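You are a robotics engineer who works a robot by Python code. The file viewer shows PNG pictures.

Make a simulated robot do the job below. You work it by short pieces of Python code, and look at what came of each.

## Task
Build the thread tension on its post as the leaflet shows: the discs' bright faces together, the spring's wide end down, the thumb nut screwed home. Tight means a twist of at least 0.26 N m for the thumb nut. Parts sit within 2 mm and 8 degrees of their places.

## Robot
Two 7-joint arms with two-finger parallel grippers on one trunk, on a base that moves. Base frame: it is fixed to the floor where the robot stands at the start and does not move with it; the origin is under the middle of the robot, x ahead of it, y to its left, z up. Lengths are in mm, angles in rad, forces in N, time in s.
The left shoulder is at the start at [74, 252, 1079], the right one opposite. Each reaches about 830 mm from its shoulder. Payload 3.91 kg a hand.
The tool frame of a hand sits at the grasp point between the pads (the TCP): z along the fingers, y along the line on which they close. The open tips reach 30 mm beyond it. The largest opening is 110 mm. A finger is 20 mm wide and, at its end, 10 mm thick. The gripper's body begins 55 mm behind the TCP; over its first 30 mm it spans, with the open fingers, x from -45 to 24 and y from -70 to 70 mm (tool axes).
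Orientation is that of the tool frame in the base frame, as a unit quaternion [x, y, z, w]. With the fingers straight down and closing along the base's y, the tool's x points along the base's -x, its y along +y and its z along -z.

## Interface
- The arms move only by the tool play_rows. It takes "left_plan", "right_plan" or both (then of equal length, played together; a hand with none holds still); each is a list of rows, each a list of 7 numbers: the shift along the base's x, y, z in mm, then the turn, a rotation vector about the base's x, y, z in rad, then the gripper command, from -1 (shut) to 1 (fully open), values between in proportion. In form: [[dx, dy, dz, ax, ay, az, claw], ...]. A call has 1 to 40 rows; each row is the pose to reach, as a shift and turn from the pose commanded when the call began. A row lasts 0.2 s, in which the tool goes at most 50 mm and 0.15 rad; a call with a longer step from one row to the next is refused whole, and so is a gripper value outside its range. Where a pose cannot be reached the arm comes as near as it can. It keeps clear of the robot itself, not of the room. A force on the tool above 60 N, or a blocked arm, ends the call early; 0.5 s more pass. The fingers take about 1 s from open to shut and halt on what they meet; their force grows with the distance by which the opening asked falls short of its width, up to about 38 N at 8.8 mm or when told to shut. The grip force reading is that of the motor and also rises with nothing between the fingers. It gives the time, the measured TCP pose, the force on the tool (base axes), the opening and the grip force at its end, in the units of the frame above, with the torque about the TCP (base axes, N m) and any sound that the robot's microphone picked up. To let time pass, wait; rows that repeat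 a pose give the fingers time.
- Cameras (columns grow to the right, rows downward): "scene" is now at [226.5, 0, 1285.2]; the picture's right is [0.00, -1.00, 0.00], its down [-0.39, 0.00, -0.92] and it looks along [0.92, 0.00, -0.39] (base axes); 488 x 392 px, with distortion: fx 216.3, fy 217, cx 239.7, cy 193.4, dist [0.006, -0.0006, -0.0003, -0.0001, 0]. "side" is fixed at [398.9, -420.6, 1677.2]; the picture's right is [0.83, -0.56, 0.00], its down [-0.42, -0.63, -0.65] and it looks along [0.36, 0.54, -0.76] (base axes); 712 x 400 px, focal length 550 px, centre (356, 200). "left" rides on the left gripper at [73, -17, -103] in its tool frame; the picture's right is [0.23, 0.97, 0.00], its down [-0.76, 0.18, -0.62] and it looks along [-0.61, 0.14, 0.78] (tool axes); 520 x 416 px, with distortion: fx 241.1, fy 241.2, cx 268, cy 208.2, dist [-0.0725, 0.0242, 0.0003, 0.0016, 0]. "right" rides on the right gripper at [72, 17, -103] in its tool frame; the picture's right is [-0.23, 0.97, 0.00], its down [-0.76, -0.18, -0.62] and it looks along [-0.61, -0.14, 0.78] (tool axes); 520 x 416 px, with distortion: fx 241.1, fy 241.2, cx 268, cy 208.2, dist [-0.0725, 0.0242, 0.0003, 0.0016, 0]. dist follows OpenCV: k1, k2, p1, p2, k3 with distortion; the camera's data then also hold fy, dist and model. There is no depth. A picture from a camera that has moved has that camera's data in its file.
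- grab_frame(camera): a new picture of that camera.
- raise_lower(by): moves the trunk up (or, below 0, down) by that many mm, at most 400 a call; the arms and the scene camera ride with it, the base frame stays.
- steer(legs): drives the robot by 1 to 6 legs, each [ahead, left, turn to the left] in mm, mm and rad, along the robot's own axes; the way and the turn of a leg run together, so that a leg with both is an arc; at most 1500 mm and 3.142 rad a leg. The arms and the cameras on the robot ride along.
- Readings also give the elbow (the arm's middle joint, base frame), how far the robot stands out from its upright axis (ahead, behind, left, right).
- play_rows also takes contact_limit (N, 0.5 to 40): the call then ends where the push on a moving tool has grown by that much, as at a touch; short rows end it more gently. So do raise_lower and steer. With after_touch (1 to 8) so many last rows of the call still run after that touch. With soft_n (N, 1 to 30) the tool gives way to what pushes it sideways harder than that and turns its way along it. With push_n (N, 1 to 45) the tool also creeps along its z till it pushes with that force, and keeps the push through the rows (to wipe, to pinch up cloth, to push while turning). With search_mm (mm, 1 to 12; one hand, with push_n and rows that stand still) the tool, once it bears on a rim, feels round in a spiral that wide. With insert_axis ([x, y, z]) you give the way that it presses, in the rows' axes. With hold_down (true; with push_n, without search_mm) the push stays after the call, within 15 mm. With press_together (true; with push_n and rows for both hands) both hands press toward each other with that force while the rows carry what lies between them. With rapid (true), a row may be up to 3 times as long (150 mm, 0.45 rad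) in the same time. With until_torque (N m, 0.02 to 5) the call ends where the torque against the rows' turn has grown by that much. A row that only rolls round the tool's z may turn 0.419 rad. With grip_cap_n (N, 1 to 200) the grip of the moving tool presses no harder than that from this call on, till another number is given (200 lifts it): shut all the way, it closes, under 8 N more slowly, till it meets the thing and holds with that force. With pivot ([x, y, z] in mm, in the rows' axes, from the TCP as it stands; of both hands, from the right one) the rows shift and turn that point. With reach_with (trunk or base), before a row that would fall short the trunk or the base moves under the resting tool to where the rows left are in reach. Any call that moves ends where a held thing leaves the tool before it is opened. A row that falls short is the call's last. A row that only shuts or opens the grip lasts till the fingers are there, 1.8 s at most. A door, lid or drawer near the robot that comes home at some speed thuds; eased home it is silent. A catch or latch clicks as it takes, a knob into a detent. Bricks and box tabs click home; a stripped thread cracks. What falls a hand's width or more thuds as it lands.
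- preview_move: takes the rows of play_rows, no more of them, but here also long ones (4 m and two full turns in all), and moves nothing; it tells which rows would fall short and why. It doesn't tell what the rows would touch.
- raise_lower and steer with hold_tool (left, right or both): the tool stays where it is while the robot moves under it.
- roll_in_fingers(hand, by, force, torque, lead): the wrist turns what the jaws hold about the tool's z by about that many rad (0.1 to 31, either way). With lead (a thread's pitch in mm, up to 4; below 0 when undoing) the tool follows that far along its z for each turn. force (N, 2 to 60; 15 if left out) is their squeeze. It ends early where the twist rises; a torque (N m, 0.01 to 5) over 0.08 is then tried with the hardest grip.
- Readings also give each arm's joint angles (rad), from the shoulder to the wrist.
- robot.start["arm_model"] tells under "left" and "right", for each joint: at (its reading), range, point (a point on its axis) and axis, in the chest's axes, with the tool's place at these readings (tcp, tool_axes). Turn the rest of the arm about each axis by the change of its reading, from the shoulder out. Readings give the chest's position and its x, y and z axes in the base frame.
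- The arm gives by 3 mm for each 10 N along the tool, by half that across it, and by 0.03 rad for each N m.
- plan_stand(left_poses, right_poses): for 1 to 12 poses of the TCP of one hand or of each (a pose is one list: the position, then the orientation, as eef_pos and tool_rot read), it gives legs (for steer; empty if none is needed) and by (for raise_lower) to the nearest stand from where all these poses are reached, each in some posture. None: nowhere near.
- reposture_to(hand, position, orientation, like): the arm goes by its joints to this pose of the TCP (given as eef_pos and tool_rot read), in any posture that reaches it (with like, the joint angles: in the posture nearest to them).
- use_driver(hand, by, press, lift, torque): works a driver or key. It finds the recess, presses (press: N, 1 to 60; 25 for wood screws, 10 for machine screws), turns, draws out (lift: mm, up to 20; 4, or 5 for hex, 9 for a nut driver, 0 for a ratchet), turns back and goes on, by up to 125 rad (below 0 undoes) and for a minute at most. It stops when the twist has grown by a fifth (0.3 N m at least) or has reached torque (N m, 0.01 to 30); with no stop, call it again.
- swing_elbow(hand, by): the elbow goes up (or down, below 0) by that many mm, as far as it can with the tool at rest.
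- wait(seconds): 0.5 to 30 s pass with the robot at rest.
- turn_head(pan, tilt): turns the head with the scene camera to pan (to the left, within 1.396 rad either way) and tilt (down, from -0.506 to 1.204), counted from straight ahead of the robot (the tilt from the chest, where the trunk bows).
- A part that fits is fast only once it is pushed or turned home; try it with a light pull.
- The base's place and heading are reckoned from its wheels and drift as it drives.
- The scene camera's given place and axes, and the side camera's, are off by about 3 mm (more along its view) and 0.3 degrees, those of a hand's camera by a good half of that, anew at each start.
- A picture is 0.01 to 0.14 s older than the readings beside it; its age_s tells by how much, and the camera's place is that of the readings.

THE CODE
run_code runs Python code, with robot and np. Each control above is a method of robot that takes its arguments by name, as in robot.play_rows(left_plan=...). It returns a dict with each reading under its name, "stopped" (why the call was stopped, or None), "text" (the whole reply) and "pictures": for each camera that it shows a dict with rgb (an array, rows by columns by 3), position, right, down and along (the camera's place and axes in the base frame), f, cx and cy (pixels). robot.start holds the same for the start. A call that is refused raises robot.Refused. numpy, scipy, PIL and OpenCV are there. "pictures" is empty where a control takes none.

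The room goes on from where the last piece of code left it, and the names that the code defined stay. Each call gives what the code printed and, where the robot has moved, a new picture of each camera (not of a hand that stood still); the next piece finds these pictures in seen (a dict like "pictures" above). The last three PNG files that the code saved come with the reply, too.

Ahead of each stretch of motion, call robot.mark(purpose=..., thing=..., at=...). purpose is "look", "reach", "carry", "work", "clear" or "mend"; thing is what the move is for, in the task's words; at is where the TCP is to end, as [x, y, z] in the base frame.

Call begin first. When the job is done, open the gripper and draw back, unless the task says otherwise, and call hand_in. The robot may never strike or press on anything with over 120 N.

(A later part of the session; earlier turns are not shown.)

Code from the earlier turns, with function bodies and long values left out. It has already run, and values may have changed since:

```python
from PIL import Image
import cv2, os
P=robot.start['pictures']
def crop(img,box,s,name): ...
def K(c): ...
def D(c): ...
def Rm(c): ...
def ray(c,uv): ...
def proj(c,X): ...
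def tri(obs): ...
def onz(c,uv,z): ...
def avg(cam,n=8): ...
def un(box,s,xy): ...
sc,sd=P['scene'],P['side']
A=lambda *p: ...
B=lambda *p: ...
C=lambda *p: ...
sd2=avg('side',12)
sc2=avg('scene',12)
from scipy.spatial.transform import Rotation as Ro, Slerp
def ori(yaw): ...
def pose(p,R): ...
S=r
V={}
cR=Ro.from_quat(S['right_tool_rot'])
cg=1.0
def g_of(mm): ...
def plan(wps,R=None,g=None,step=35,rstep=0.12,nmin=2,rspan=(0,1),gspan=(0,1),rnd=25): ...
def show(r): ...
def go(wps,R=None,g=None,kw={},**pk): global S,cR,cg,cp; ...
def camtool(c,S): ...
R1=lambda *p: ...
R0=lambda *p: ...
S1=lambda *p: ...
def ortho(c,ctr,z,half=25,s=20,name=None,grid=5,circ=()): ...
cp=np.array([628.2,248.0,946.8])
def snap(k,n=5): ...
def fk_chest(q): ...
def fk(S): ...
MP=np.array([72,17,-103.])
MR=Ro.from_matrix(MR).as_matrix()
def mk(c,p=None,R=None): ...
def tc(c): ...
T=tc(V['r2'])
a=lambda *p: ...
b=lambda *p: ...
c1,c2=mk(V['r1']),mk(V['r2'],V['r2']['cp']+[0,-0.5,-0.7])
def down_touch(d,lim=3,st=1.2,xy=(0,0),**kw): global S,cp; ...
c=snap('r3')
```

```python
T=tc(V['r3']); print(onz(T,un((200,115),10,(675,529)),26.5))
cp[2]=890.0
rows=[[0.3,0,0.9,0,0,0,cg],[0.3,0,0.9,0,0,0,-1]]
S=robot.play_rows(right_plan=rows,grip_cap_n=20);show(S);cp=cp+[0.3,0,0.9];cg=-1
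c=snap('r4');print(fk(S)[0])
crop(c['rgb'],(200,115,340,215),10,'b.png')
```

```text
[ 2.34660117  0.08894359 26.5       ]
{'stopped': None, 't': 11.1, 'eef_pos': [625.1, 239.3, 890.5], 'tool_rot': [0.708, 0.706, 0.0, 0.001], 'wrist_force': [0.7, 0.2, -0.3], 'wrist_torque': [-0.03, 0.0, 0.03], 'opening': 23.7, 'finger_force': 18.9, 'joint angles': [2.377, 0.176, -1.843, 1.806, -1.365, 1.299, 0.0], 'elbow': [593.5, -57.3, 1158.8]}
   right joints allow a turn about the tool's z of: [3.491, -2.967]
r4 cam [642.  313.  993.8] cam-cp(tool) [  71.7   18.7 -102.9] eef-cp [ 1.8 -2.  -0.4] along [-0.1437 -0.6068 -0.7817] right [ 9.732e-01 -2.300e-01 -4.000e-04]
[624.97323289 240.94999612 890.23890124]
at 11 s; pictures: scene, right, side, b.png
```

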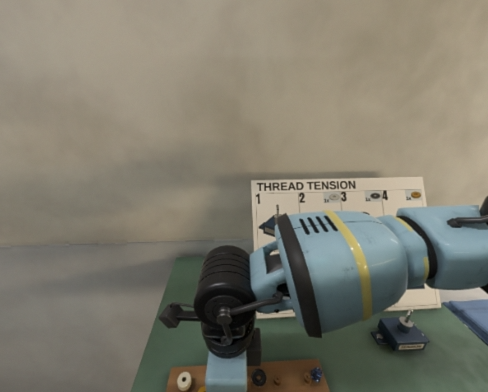

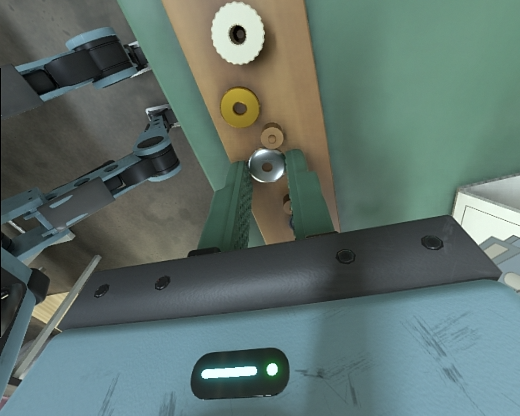

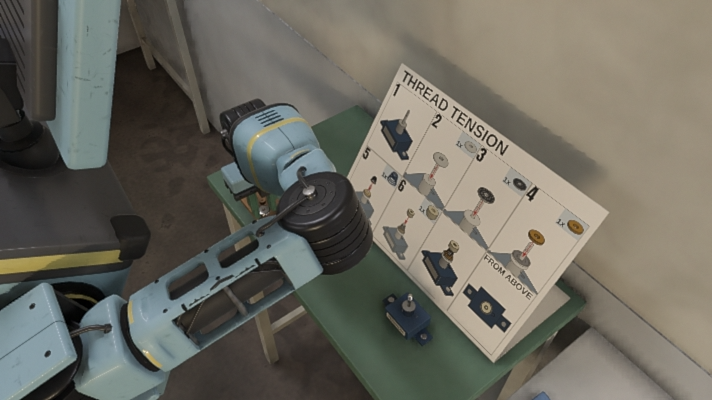

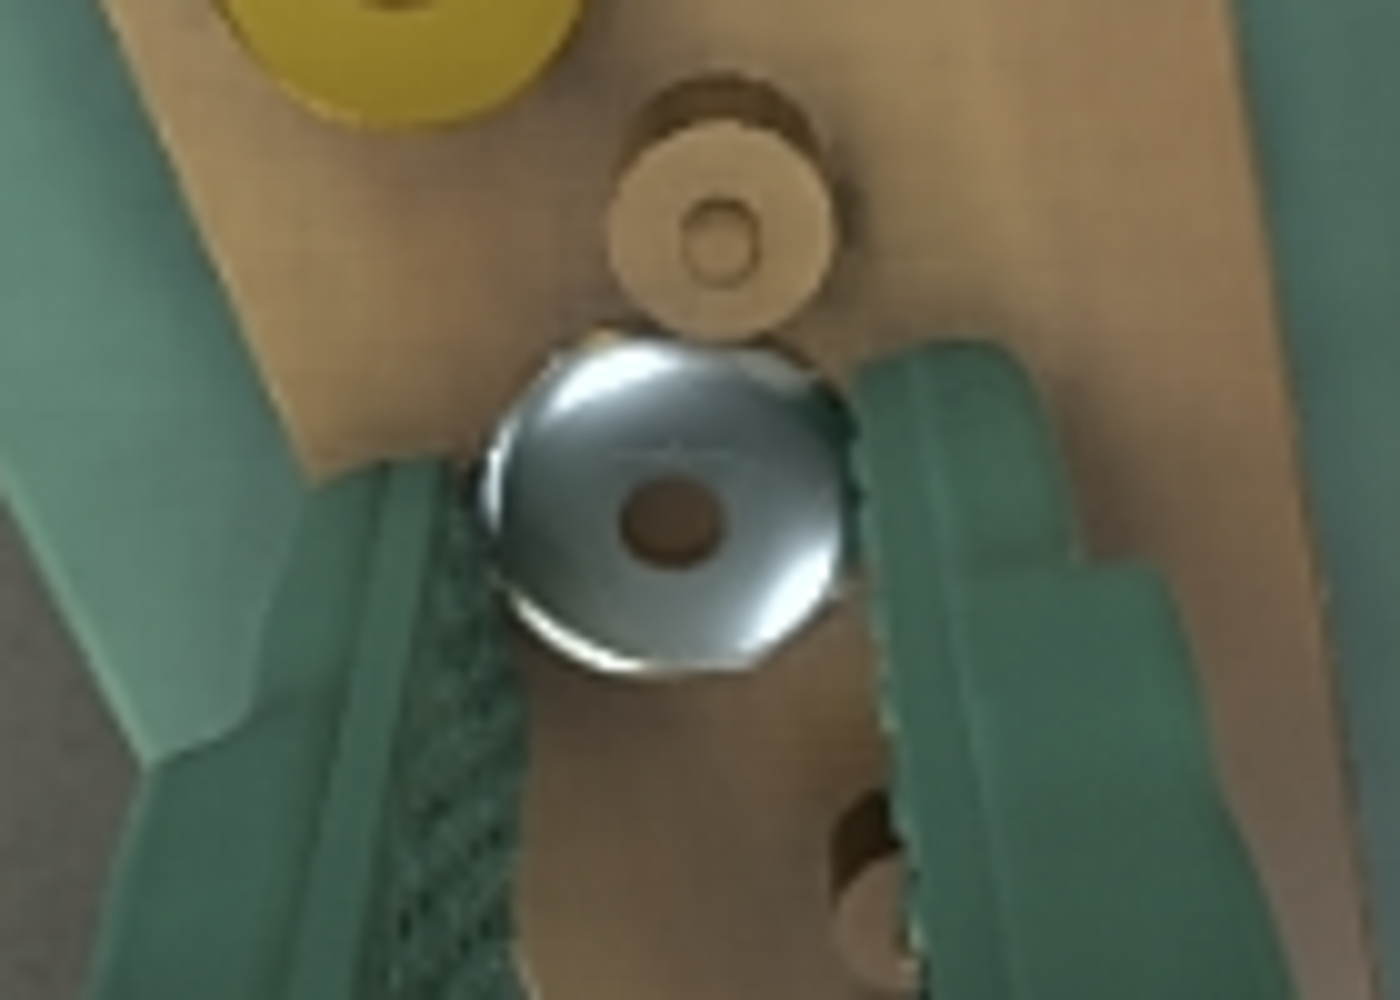

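```python
cp=np.array([624.0,240.8,890.6])
robot.mark(purpose='carry',thing='first disc (bright face up)',at=[716,-99,930])
go([[624,240.8,935],[668,75,965]],step=35)
c=snap('r5');print(fk(S)[0])
print(proj(mk(c),[643,96,868]))
crop(c['rgb'],(180,70,320,200),9,'b.png')
```

```text
{'stopped': None, 't': 13.0, 'eef_pos': [666.8, 74.9, 964.4], 'tool_rot': [0.708, 0.706, 0.001, 0.0], 'wrist_force': [0.3, 0.3, -0.2], 'wrist_torque': [0.0, 0.01, 0.0], 'opening': 23.7, 'finger_force': 18.7, 'joint angles': [2.498, 0.641, -1.812, 1.92, -1.286, 1.463, -0.34], 'elbow': [537.5, -203.1, 1178.7]}
   right joints allow a turn about the tool's z of: [3.491, -2.618]
r5 cam [ 683.4  149.5 1069.2] cam-cp(tool) [  74.5   15.4 -104.2] eef-cp [-1.2 -0.1 -0.6] along [-0.1432 -0.6052 -0.7831] right [ 9.731e-01 -2.304e-01  1.000e-04]
[667.59589659  76.73373694 963.86036737]
[[232.06160967 111.70690972]]
at 13 s; pictures: scene, right, side, b.png
```

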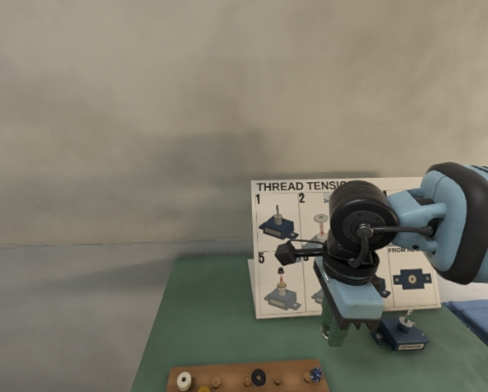

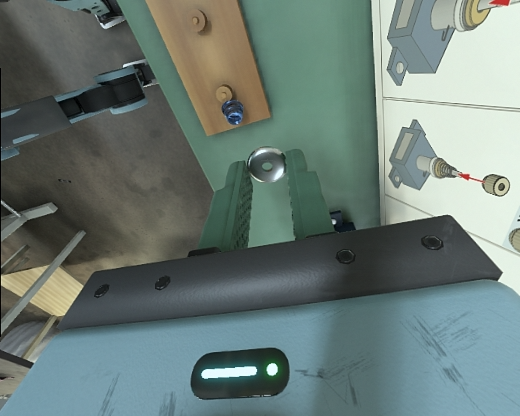

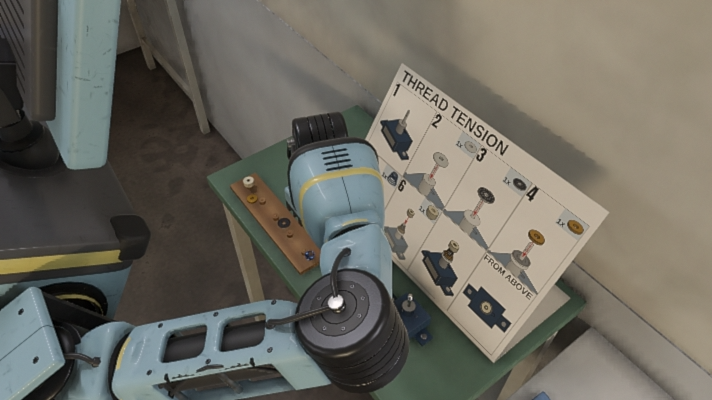

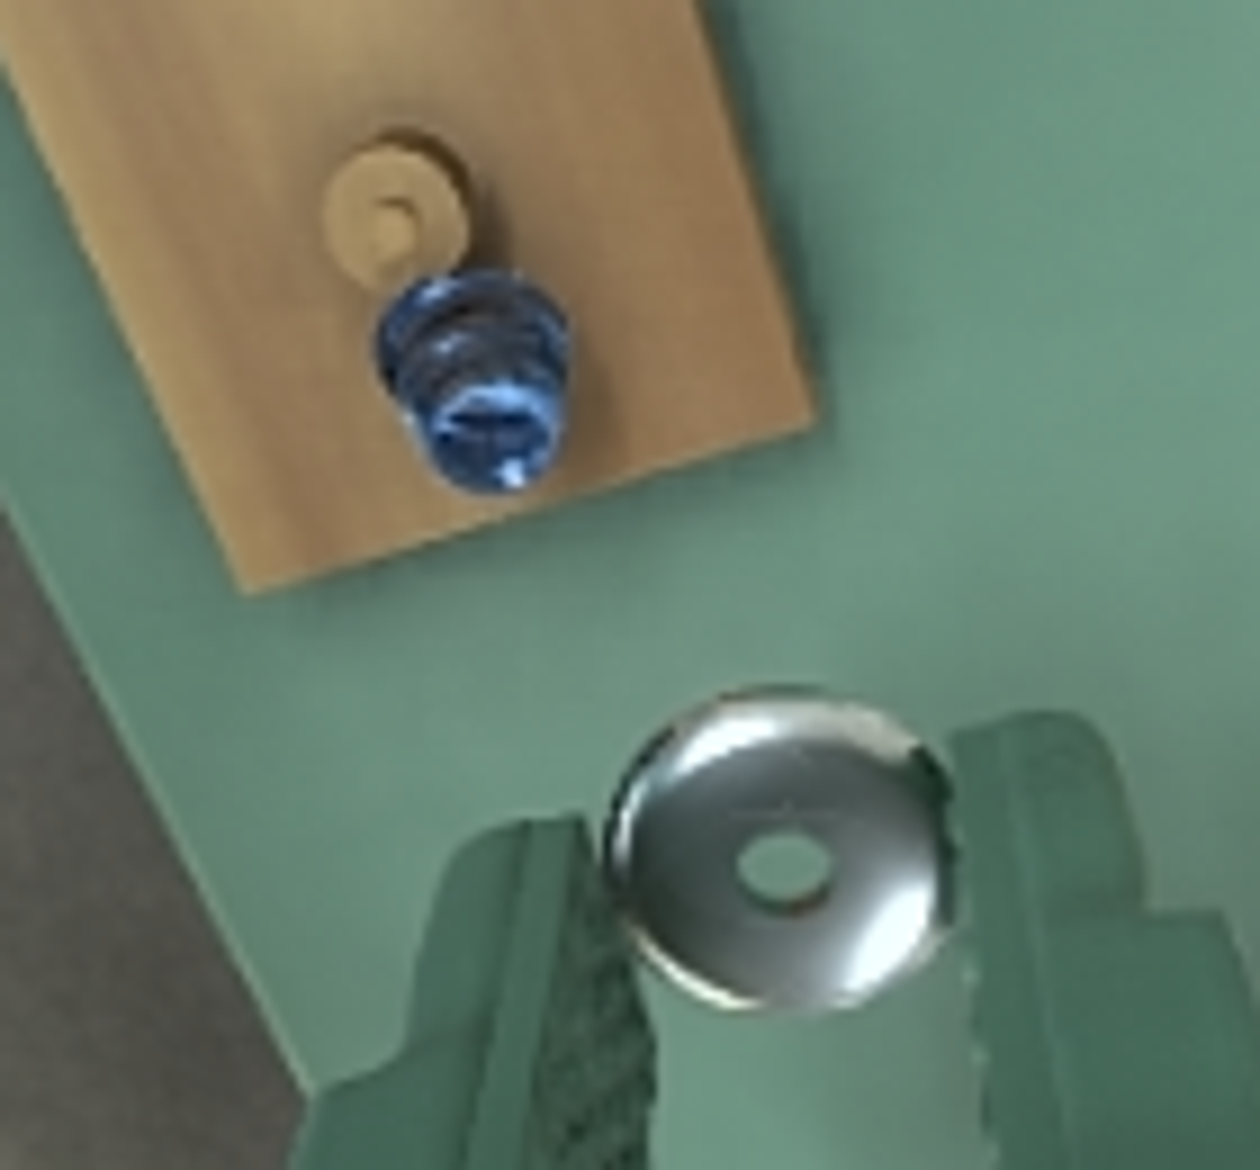

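```python
def zoom(c,X,halfmm,n=560):
    # virtual camera looking straight at X, world-up is picture-up
    X=np.array(X,float);o=np.array(c['position'],float);d=X-o;d/=np.linalg.norm(d)
    rt=np.cross(d,[0,0,1]);rt/=np.linalg.norm(rt);up=np.cross(rt,d)
    xs=((np.arange(n)+.5)/n*2-1)*halfmm;A_,B_=np.meshgrid(xs,-xs)
    W=X+A_.ravel()[:,None]*rt+B_.ravel()[:,None]*up
    uv=proj(c,W).reshape(n,n,2).astype(np.float32)
    return cv2.remap(c['rgb'],uv[...,0],uv[...,1],cv2.INTER_CUBIC),d
V['r5']=dict(V['r5'],rgb=avg('right',12)['rgb'])
ims=[]
for c,X in[(mk(V['r5']),[643,96,868]),(V['r0'],[643,96,868]),(V['sc1'],[643,96,868]),(sc2,[648,101,865]),(sd2,[648,101,865]),(P['left'],[648,101,868]),(P['right'],[648,101,868])]:
    im,d=zoom(c,X,25,400);ims.append(im);print(d.round(2))
ims.append(ims[0]*0)
Image.fromarray(np.vstack([np.hstack(ims[:4]),np.hstack(ims[4:])])).save('a.png')
Image.fromarray(zoom(mk(V['r5']),[643,98,868],22,1000)[0]).save('b.png')
crop(V['r5']['rgb'],(380,0,520,220),6,'c.png')
```

```text
[-0.2  -0.24 -0.95]
[ 0.31 -0.24 -0.92]
[ 0.45 -0.26 -0.85]
[ 0.7   0.17 -0.7 ]
[ 0.25  0.52 -0.81]
[ 0.47 -0.51 -0.72]
[ 0.6   0.18 -0.78]
at 13 s; pictures: a.png, b.png, c.png
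```

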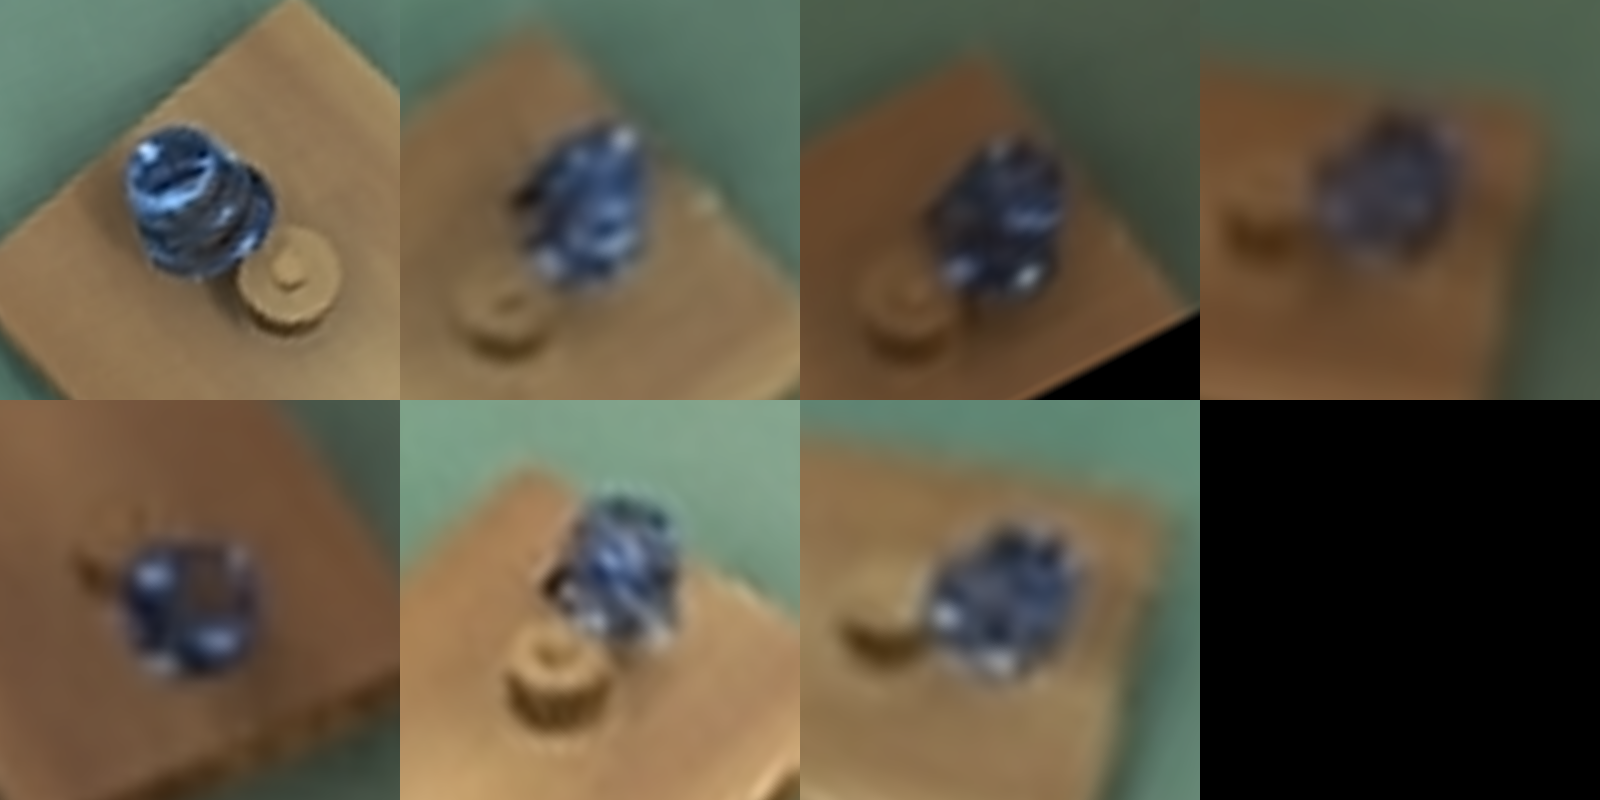

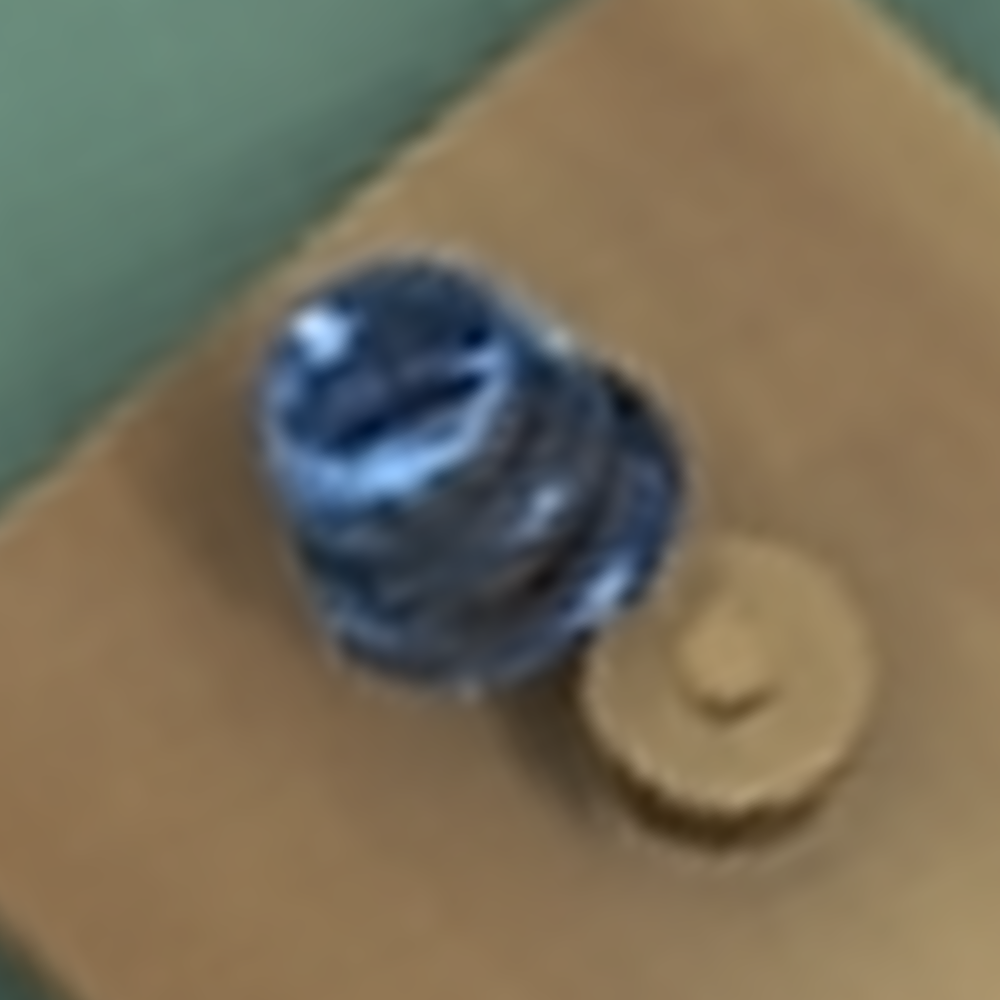

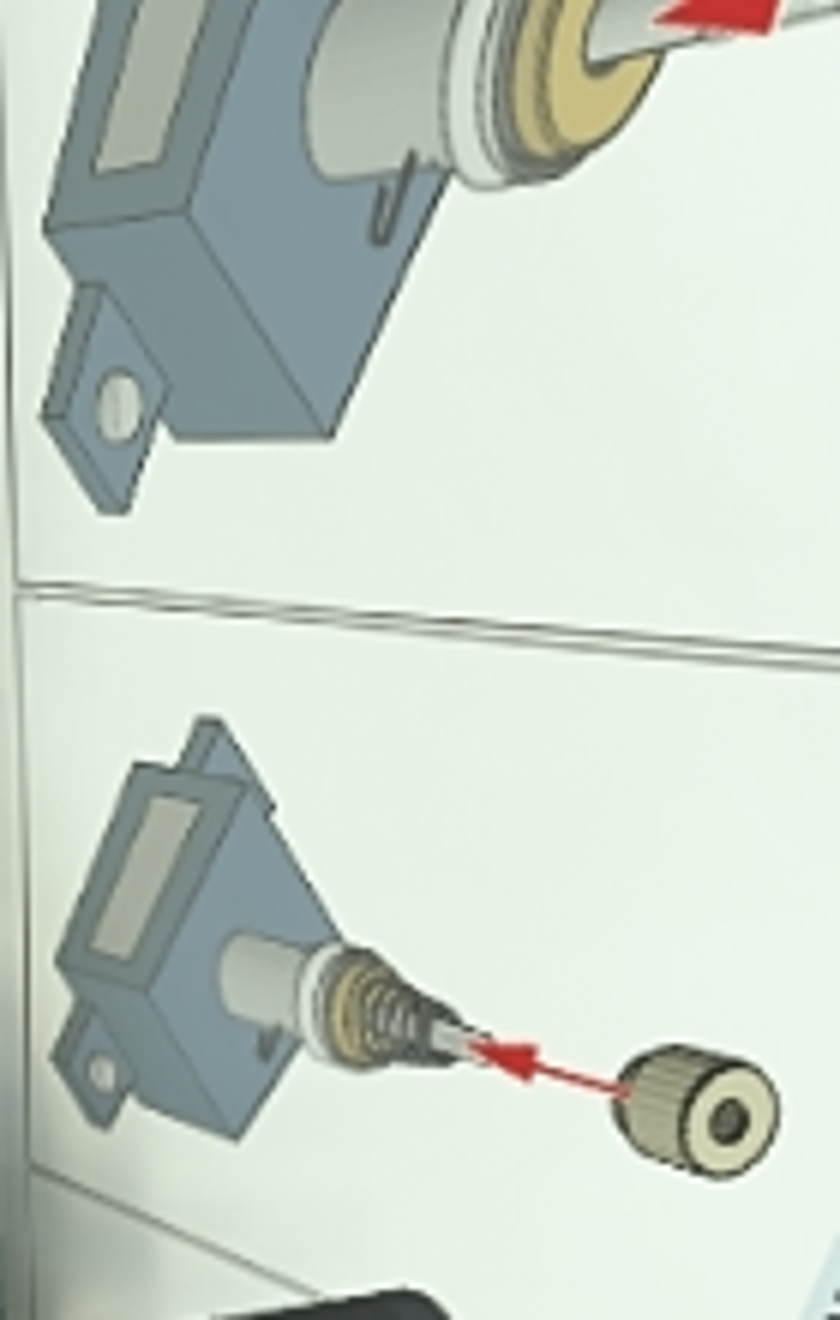

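```python
print(tri([(V['sc1'],un((245,170),6,(995,852))),(dict(sd,position=sd['position']+[-5,-5,4]),A(321,962))]))
go([[716.5,-99,1000]],step=35)
c=snap('r6',10);print(fk(S)[0])
crop(c['rgb'],(215,85,315,195),12,'b.png')
```

```text
(array([715.6, -96. , 923.3]), [[-0.8, -1.3], [-0.8, 1.2]])
{'stopped': None, 't': 14.8, 'eef_pos': [715.3, -98.1, 1002.3], 'tool_rot': [0.708, 0.706, 0.0, 0.001], 'wrist_force': [0.3, 0.2, 0.2], 'wrist_torque': [0.04, -0.02, 0.01], 'opening': 23.7, 'finger_force': 18.5, 'joint angles': [2.543, 0.958, -1.817, 1.716, -1.318, 1.642, -0.831], 'elbow': [468.9, -282.9, 1160.9]}
   right joints allow a turn about the tool's z of: [3.84, -2.094]
r6 cam [ 732.3  -25.6 1105.2] cam-cp(tool) [  73.4   15.8 -105.2] eef-cp [-1.2  0.9  2.3] along [-0.143  -0.6061 -0.7824] right [ 9.732e-01 -2.300e-01  4.000e-04]
[ 716.01013295  -98.02981324 1001.04023323]
at 15 s; pictures: scene, right, side, b.png
```

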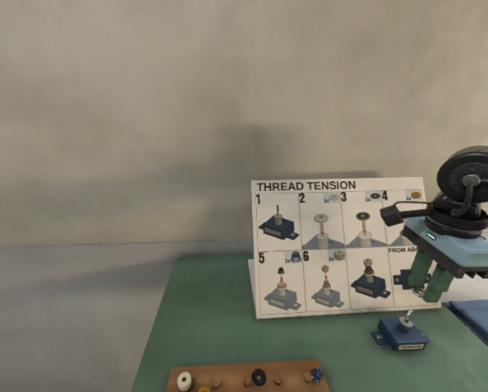

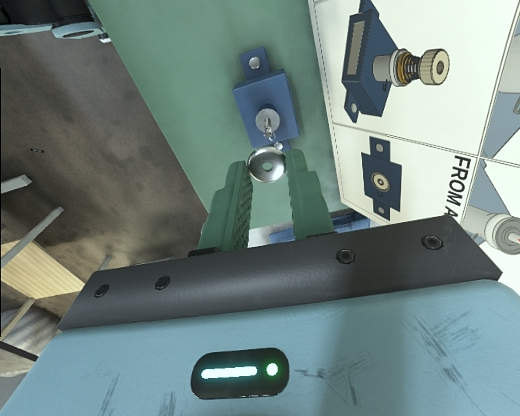

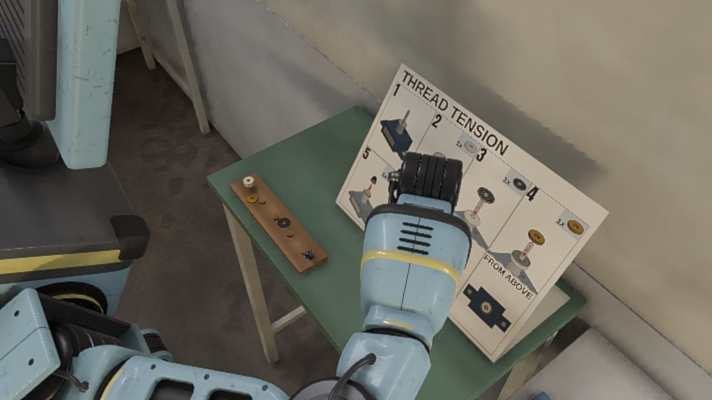

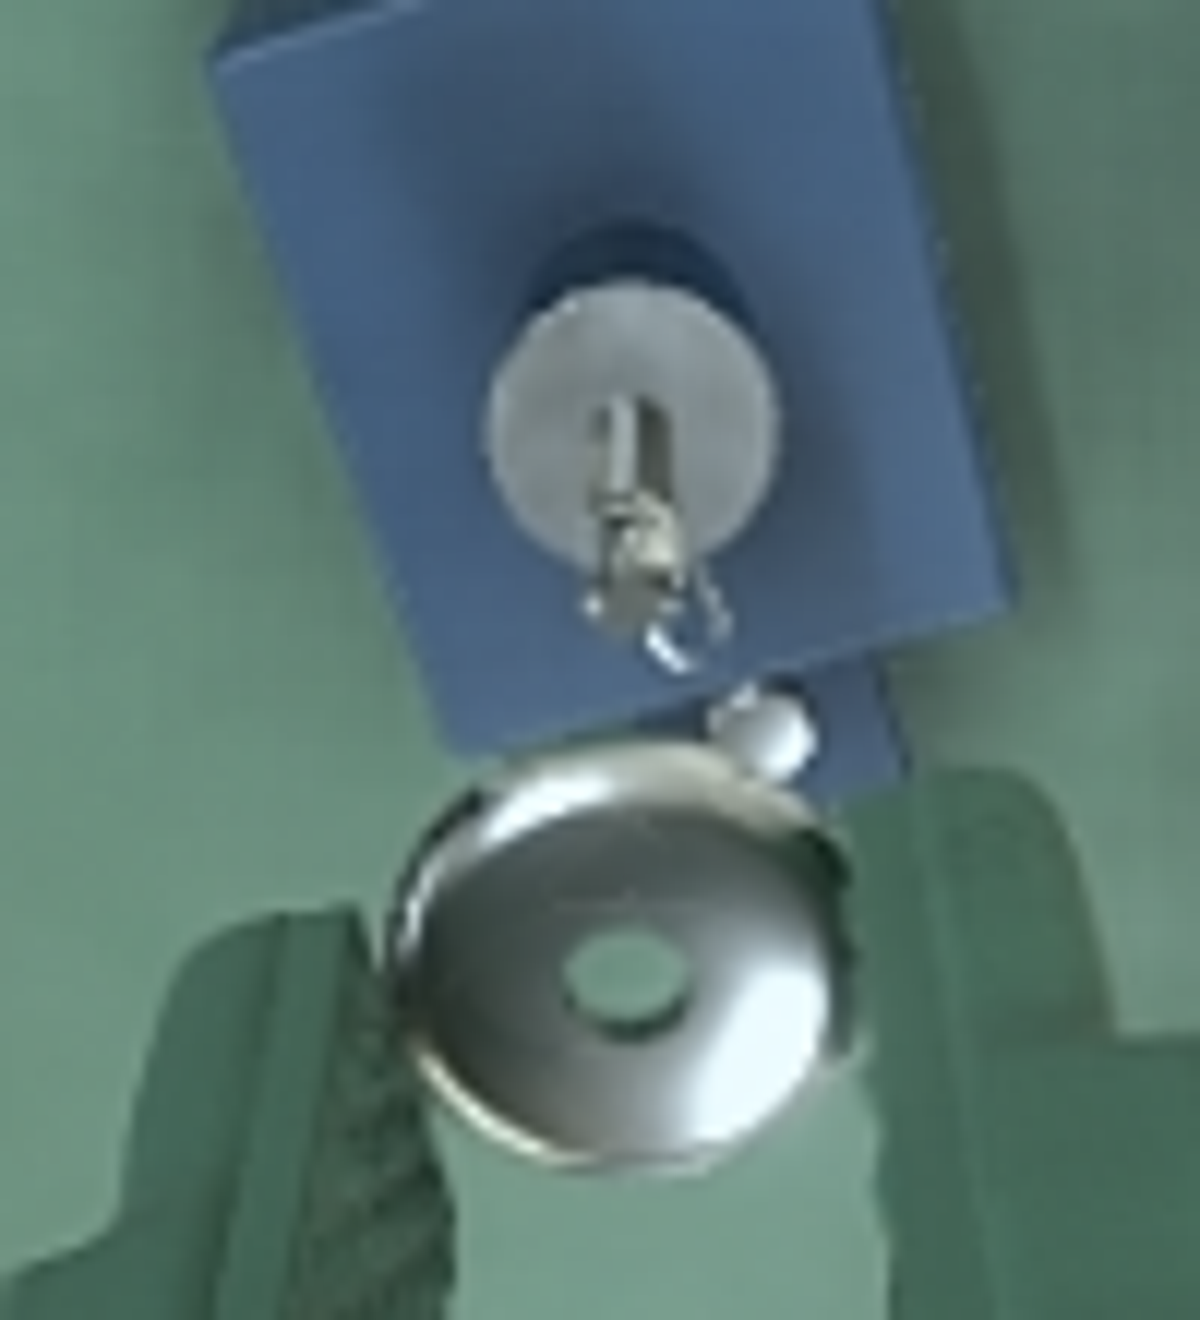

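```python
from scipy.optimize import least_squares
from scipy.ndimage import map_coordinates
def edgefit(c,ctr,z,r,ang=(0,360),dr=1.5,n=72,verbose=True):
    img=c['rgb'].astype(float); ctr=np.array(ctr,float)
    for it in range(3):
        pts=[];rs=np.linspace(r-dr,r+dr,61)
        for a in np.radians(np.linspace(ang[0],ang[1],n,endpoint=False) if len(ang)==2 else ang):
            W=np.c_[ctr[0]+rs*np.cos(a),ctr[1]+rs*np.sin(a),np.full(61,z)];uv=proj(c,W)
            v=np.stack([map_coordinates(img[...,k],[uv[:,1],uv[:,0]],order=1) for k in range(3)],1)
            from scipy.ndimage import gaussian_filter1d
            g=np.linalg.norm(gaussian_filter1d(v,5,axis=0,order=1,mode='nearest'),axis=1); i=np.argmax(g); pts.append(W[i,:2])
        pts=np.array(pts)
        f=least_squares(lambda q:np.linalg.norm(pts-q[:2],axis=1)-q[2],[*ctr,r],loss='cauchy',f_scale=0.12);ctr=f.x[:2];r=f.x[2]
    if verbose: print('z',z,'ctr',ctr.round(2),'r',round(r,3),'mad',np.median(abs(f.fun)).round(3))
    return ctr,r
c6=mk(V['r6']); Z=lambda *p:un((215,85),12,p)
for z in(896,900,904):
    edgefit(c6,onz(c6,Z(632,428),z)[:2],z,10,ang=(-40,220))
T=tc(V['r6'])
for z in (25,26,27,28): edgefit(T,onz(T,Z(627,985),z)[:2],z,3.3,dr=.8)
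for z in (922,926,930): print(onz(c6,Z(632,605),z))
V['sc2']=avg('scene',12);print(V['sc2']['position'],V['sc2']['along'],V['sc1']['position'],V['sc1']['along'])
crop(V['sc2']['rgb'],(370,270,450,355),14,'a.png')
crop(V['r6']['rgb'],(352,130,422,225),12,'b.png')
crop(V['r6']['rgb'],(335,0,465,130),9,'c.png')
```

```text
z 896 ctr [717.08 -94.02] r 10.415 mad 0.095
z 900 ctr [717.39 -92.72] r 10.214 mad 0.091
z 904 ctr [717.71 -91.42] r 10.012 mad 0.1
z 25 ctr [3.55 0.26] r 3.201 mad 0.114
z 26 ctr [3.02 0.13] r 3.227 mad 0.116
z 27 ctr [2.48 0.  ] r 3.247 mad 0.129
z 28 ctr [ 1.95 -0.13] r 3.275 mad 0.127
[716.5557108  -96.53092876 922.        ]
[716.93017023 -94.99433365 926.        ]
[717.30462966 -93.45773854 930.        ]
[ 422.5  224.7 1285.4] [ 9.220e-01  4.000e-04 -3.872e-01] [ 422.6  224.7 1285.1] [ 9.219e-01  4.000e-04 -3.874e-01]
at 15 s; pictures: a.png, b.png, c.png
```

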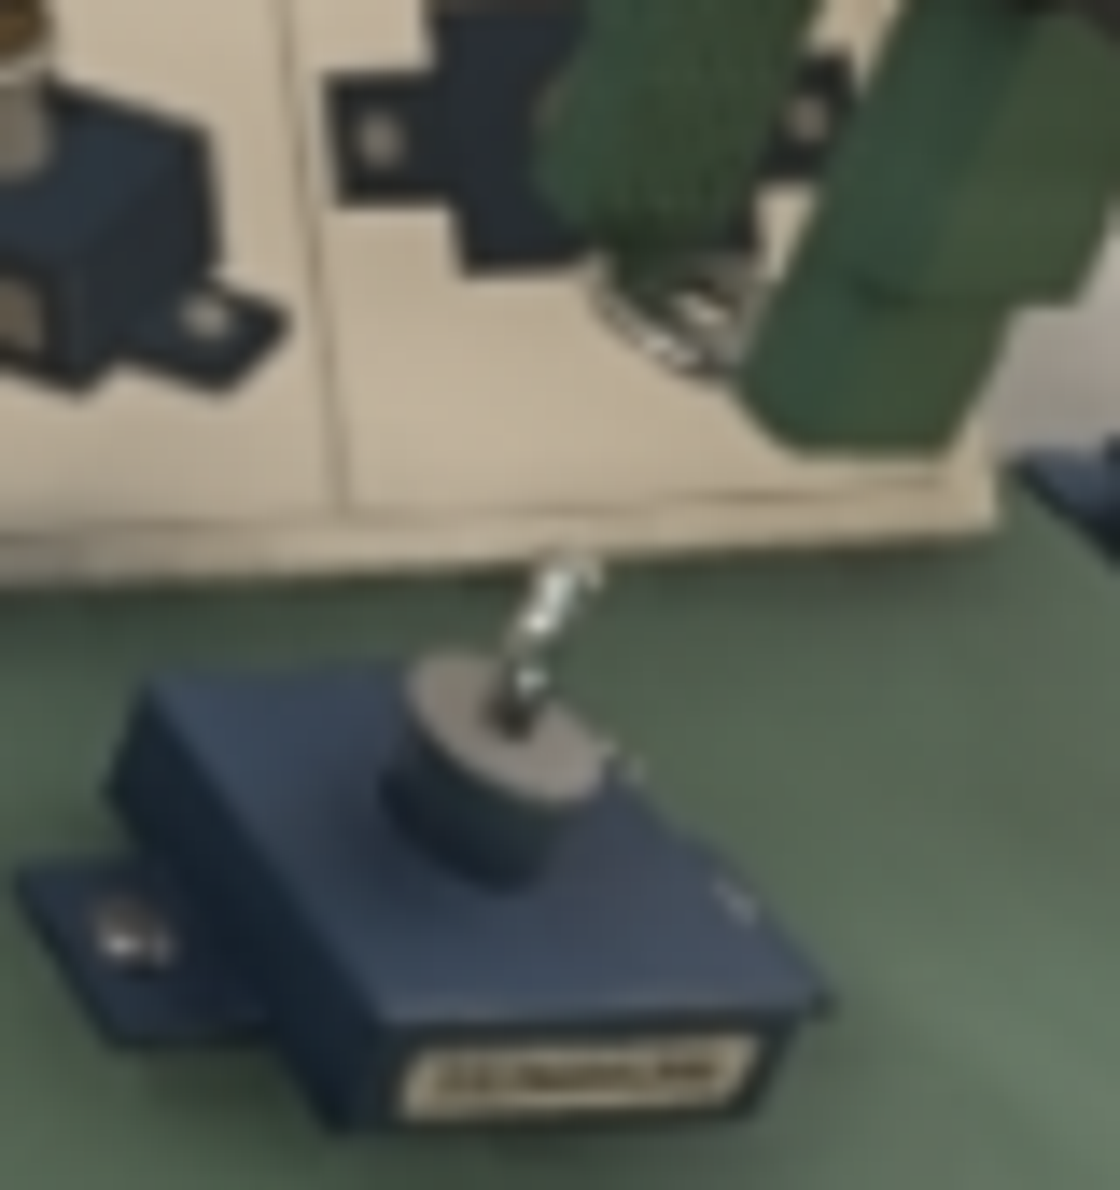

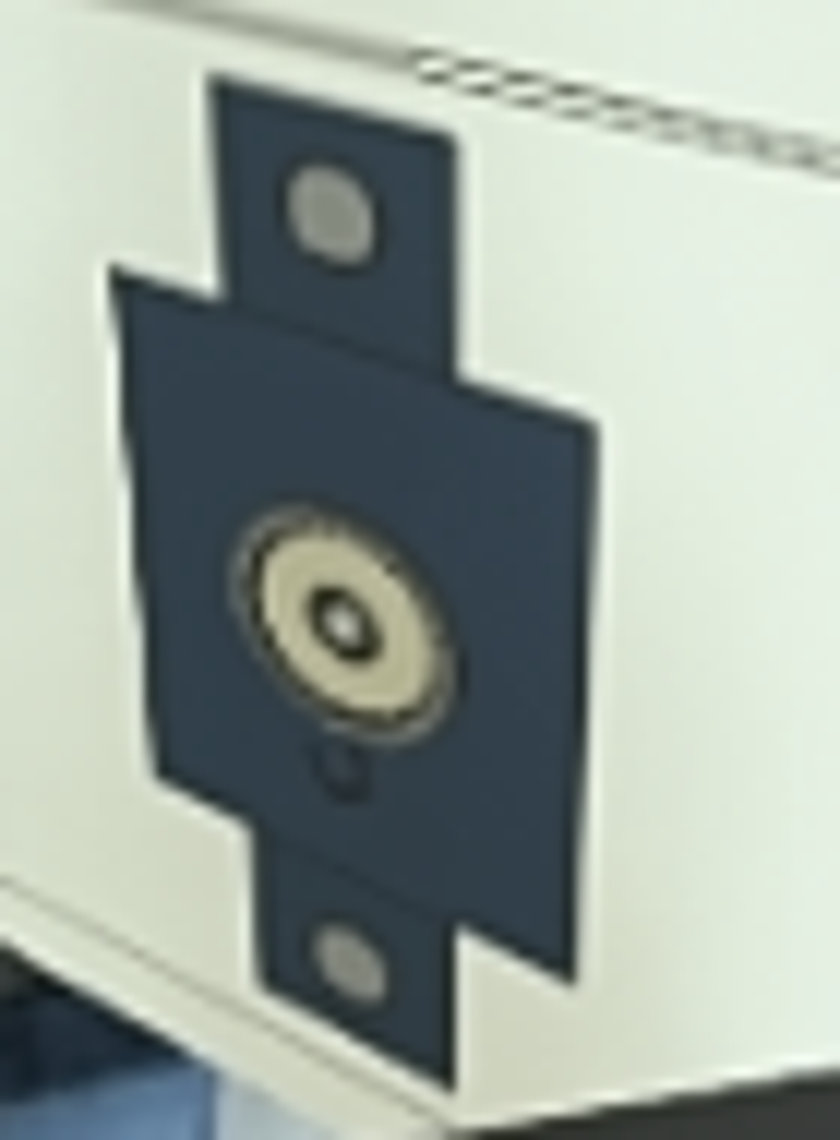

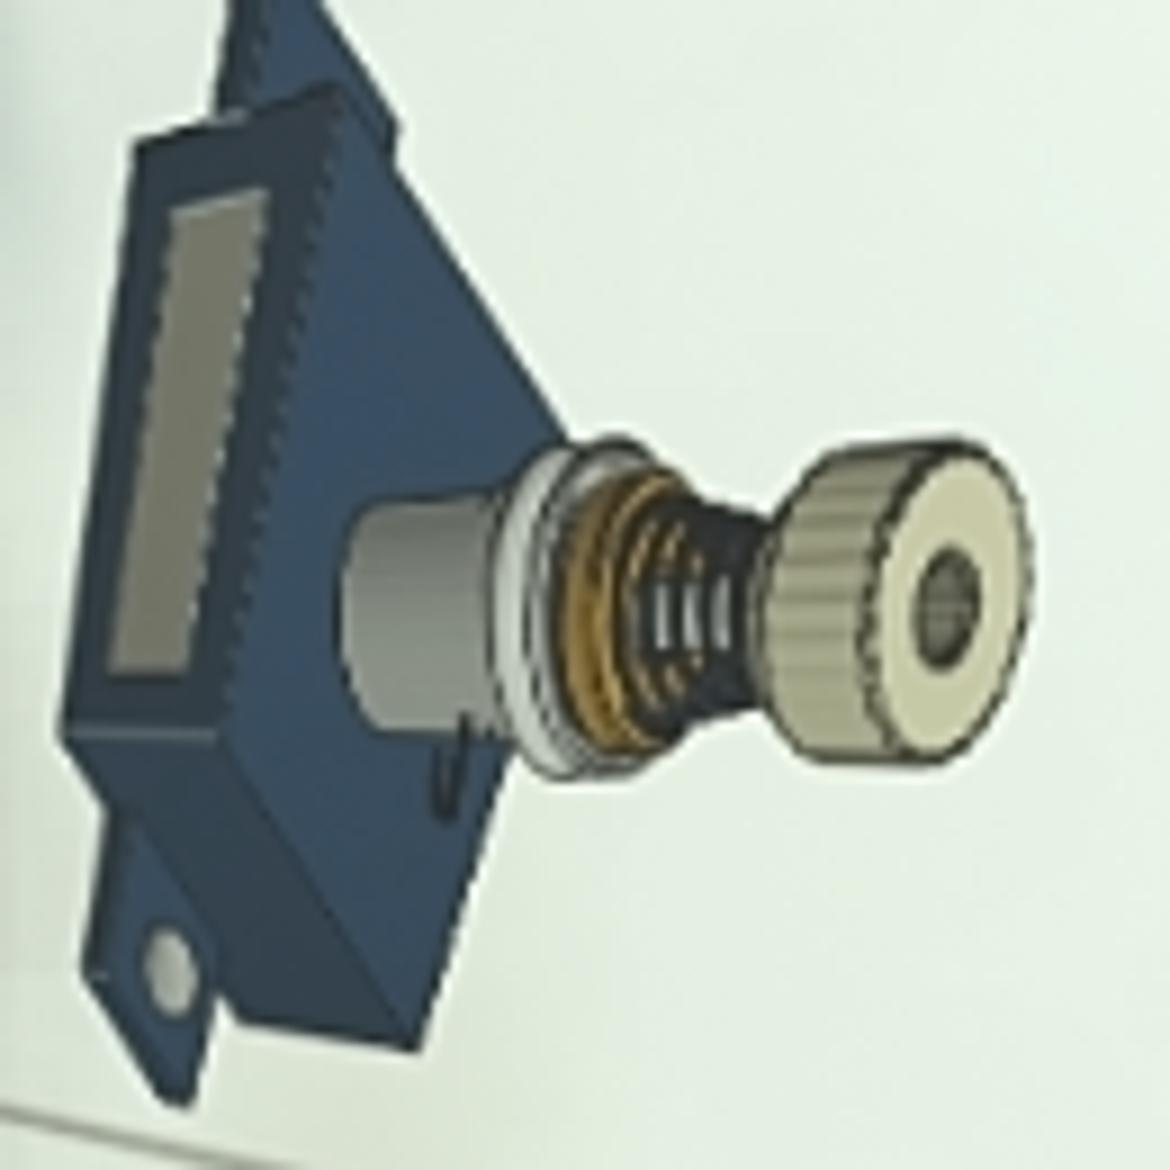

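```python
Y=lambda *p:un((370,270),14,p)
s=V['sc2']; Xd=cp+cR.apply([2.7,0,26.5])
o,d=ray(s,Y(700,308)); off=(Xd-o)-d*((Xd-o)@d); print('off',off)
s2=dict(s,position=s['position']+off)
for n,a,b in[('boss',Z(632,428),Y(507,727)),('tip',Z(632,605),Y(570,570)),('c1',Z(217,72),Y(388,1022)),('c2',Z(452,757),Y(812,1000)),('scr',(254.5,63),Y(130,932))]:
    print(n,tri([(c6,a),(s,b)]),tri([(c6,a),(s2,b)]))
ortho(c6,(717,-94),880,half=50,s=10,name='a.png',grid=10);
```

```text
off [2.52207897 1.48250693 0.82196907]
boss (array([716.1, -96. , 893.4]), [[-0.5, 1.8], [-1.0, -0.2]]) (array([716.9, -94.1, 896.1]), [[-0.2, 0.6], [-0.3, -0.1]])
tip (array([716.3, -96.8, 923.2]), [[-0.3, 1.0], [-0.5, -0.1]]) (array([717. , -94.8, 925.9]), [[0.1, -0.3], [0.2, 0.0]])
c1 (array([690.5, -69.2, 871. ]), [[-0.3, 1.2], [-0.7, -0.2]]) (array([691.6, -67.8, 873.4]), [[0.0, -0.1], [0.1, 0.0]])
c2 (array([ 693. , -126.9,  871.7]), [[-0.3, 1.4], [-1.0, -0.1]]) (array([ 694. , -124.7,  874.7]), [[-0.1, 0.5], [-0.4, -0.1]])
scr (array([714.2, -53.9, 853.3]), [[-0.2, 0.6], [-0.3, -0.1]]) (array([715.1, -52.7, 855.6]), [[0.3, -0.8], [0.4, 0.2]])
at 15 s; pictures: a.png
```

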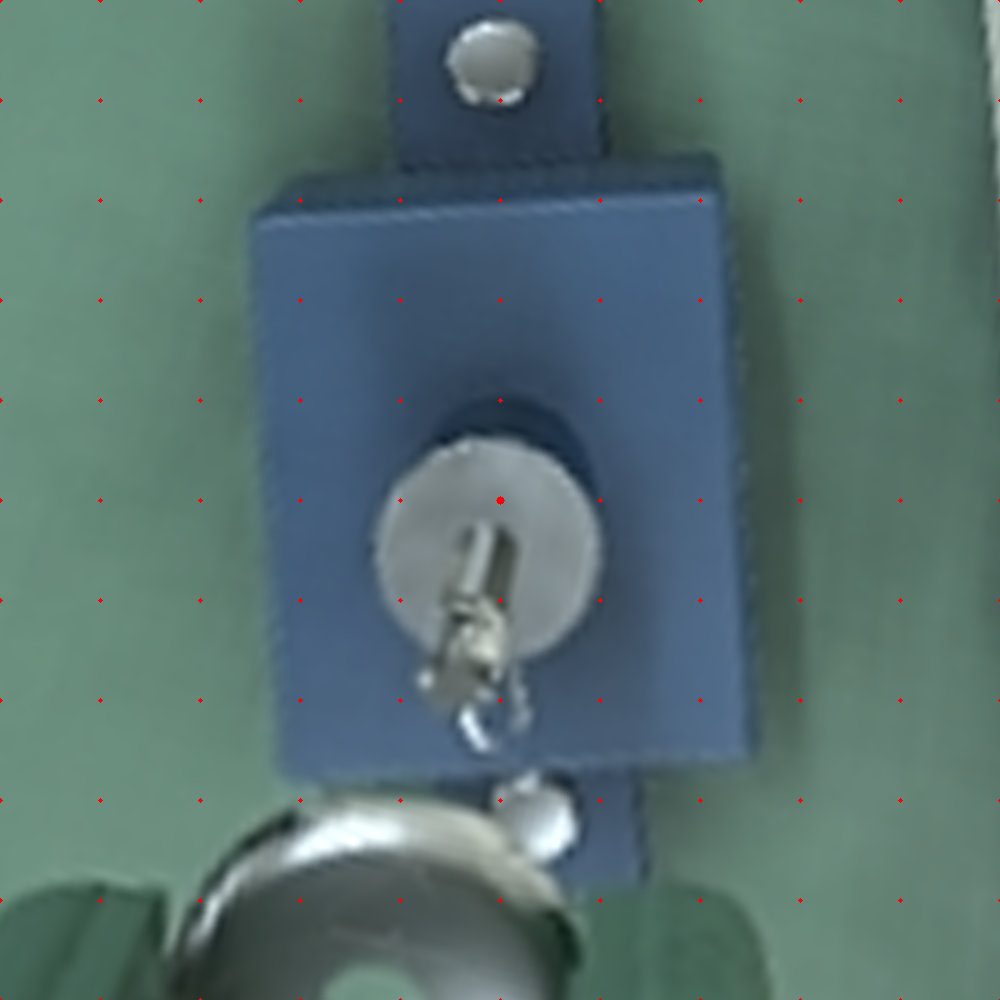

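```python
go([[717,-97,975],[717,-97,961]],step=15)
c=snap('r7',10);print(fk(S)[0],fk(S)[0]-fk(V['r6']['S'])[0],(fk(S)[1]*fk(V['r6']['S'])[1].inv()).as_rotvec())
c7=mk(c)
for z in(892,896,900): edgefit(c7,(717,-94.3),z,10.3,ang=(-10,190))
crop(c['rgb'],(215,85,315,195),12,'b.png')
V['sc3']=avg('scene',12);crop(V['sc3']['rgb'],(370,270,450,355),14,'a.png')
ortho(c7,(717,-94),880,half=50,s=10,name='c.png',grid=10);
```

```text
{'stopped': None, 't': 16.0, 'eef_pos': [715.7, -96.6, 961.1], 'tool_rot': [0.709, 0.705, 0.0, 0.0], 'wrist_force': [0.6, -0.1, 0.1], 'wrist_torque': [0.0, -0.01, 0.0], 'opening': 23.7, 'finger_force': 18.7, 'joint angles': [2.503, 0.963, -1.874, 1.749, -1.354, 1.552, -0.817], 'elbow': [472.5, -286.4, 1150.1]}
   right joints allow a turn about the tool's z of: [3.84, -2.094]
r7 cam [ 732.9  -25.  1063.6] cam-cp(tool) [  72.    15.9 -102.6] eef-cp [-1.3  0.4  0.1] along [-0.1446 -0.6078 -0.7808] right [ 9.730e-01 -2.308e-01 -6.000e-04]
[716.68649921 -95.18533523 962.01020293] [  0.67636626   2.84447801 -39.0300303 ] [ 0.00056616  0.00120603 -0.0002647 ]
z 892 ctr [716.36 -95.76] r 10.677 mad 0.094
z 896 ctr [716.77 -94.11] r 10.431 mad 0.099
z 900 ctr [717.18 -92.48] r 10.19 mad 0.092
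at 16 s; pictures: scene, right, side, b.png, a.png, c.png
```

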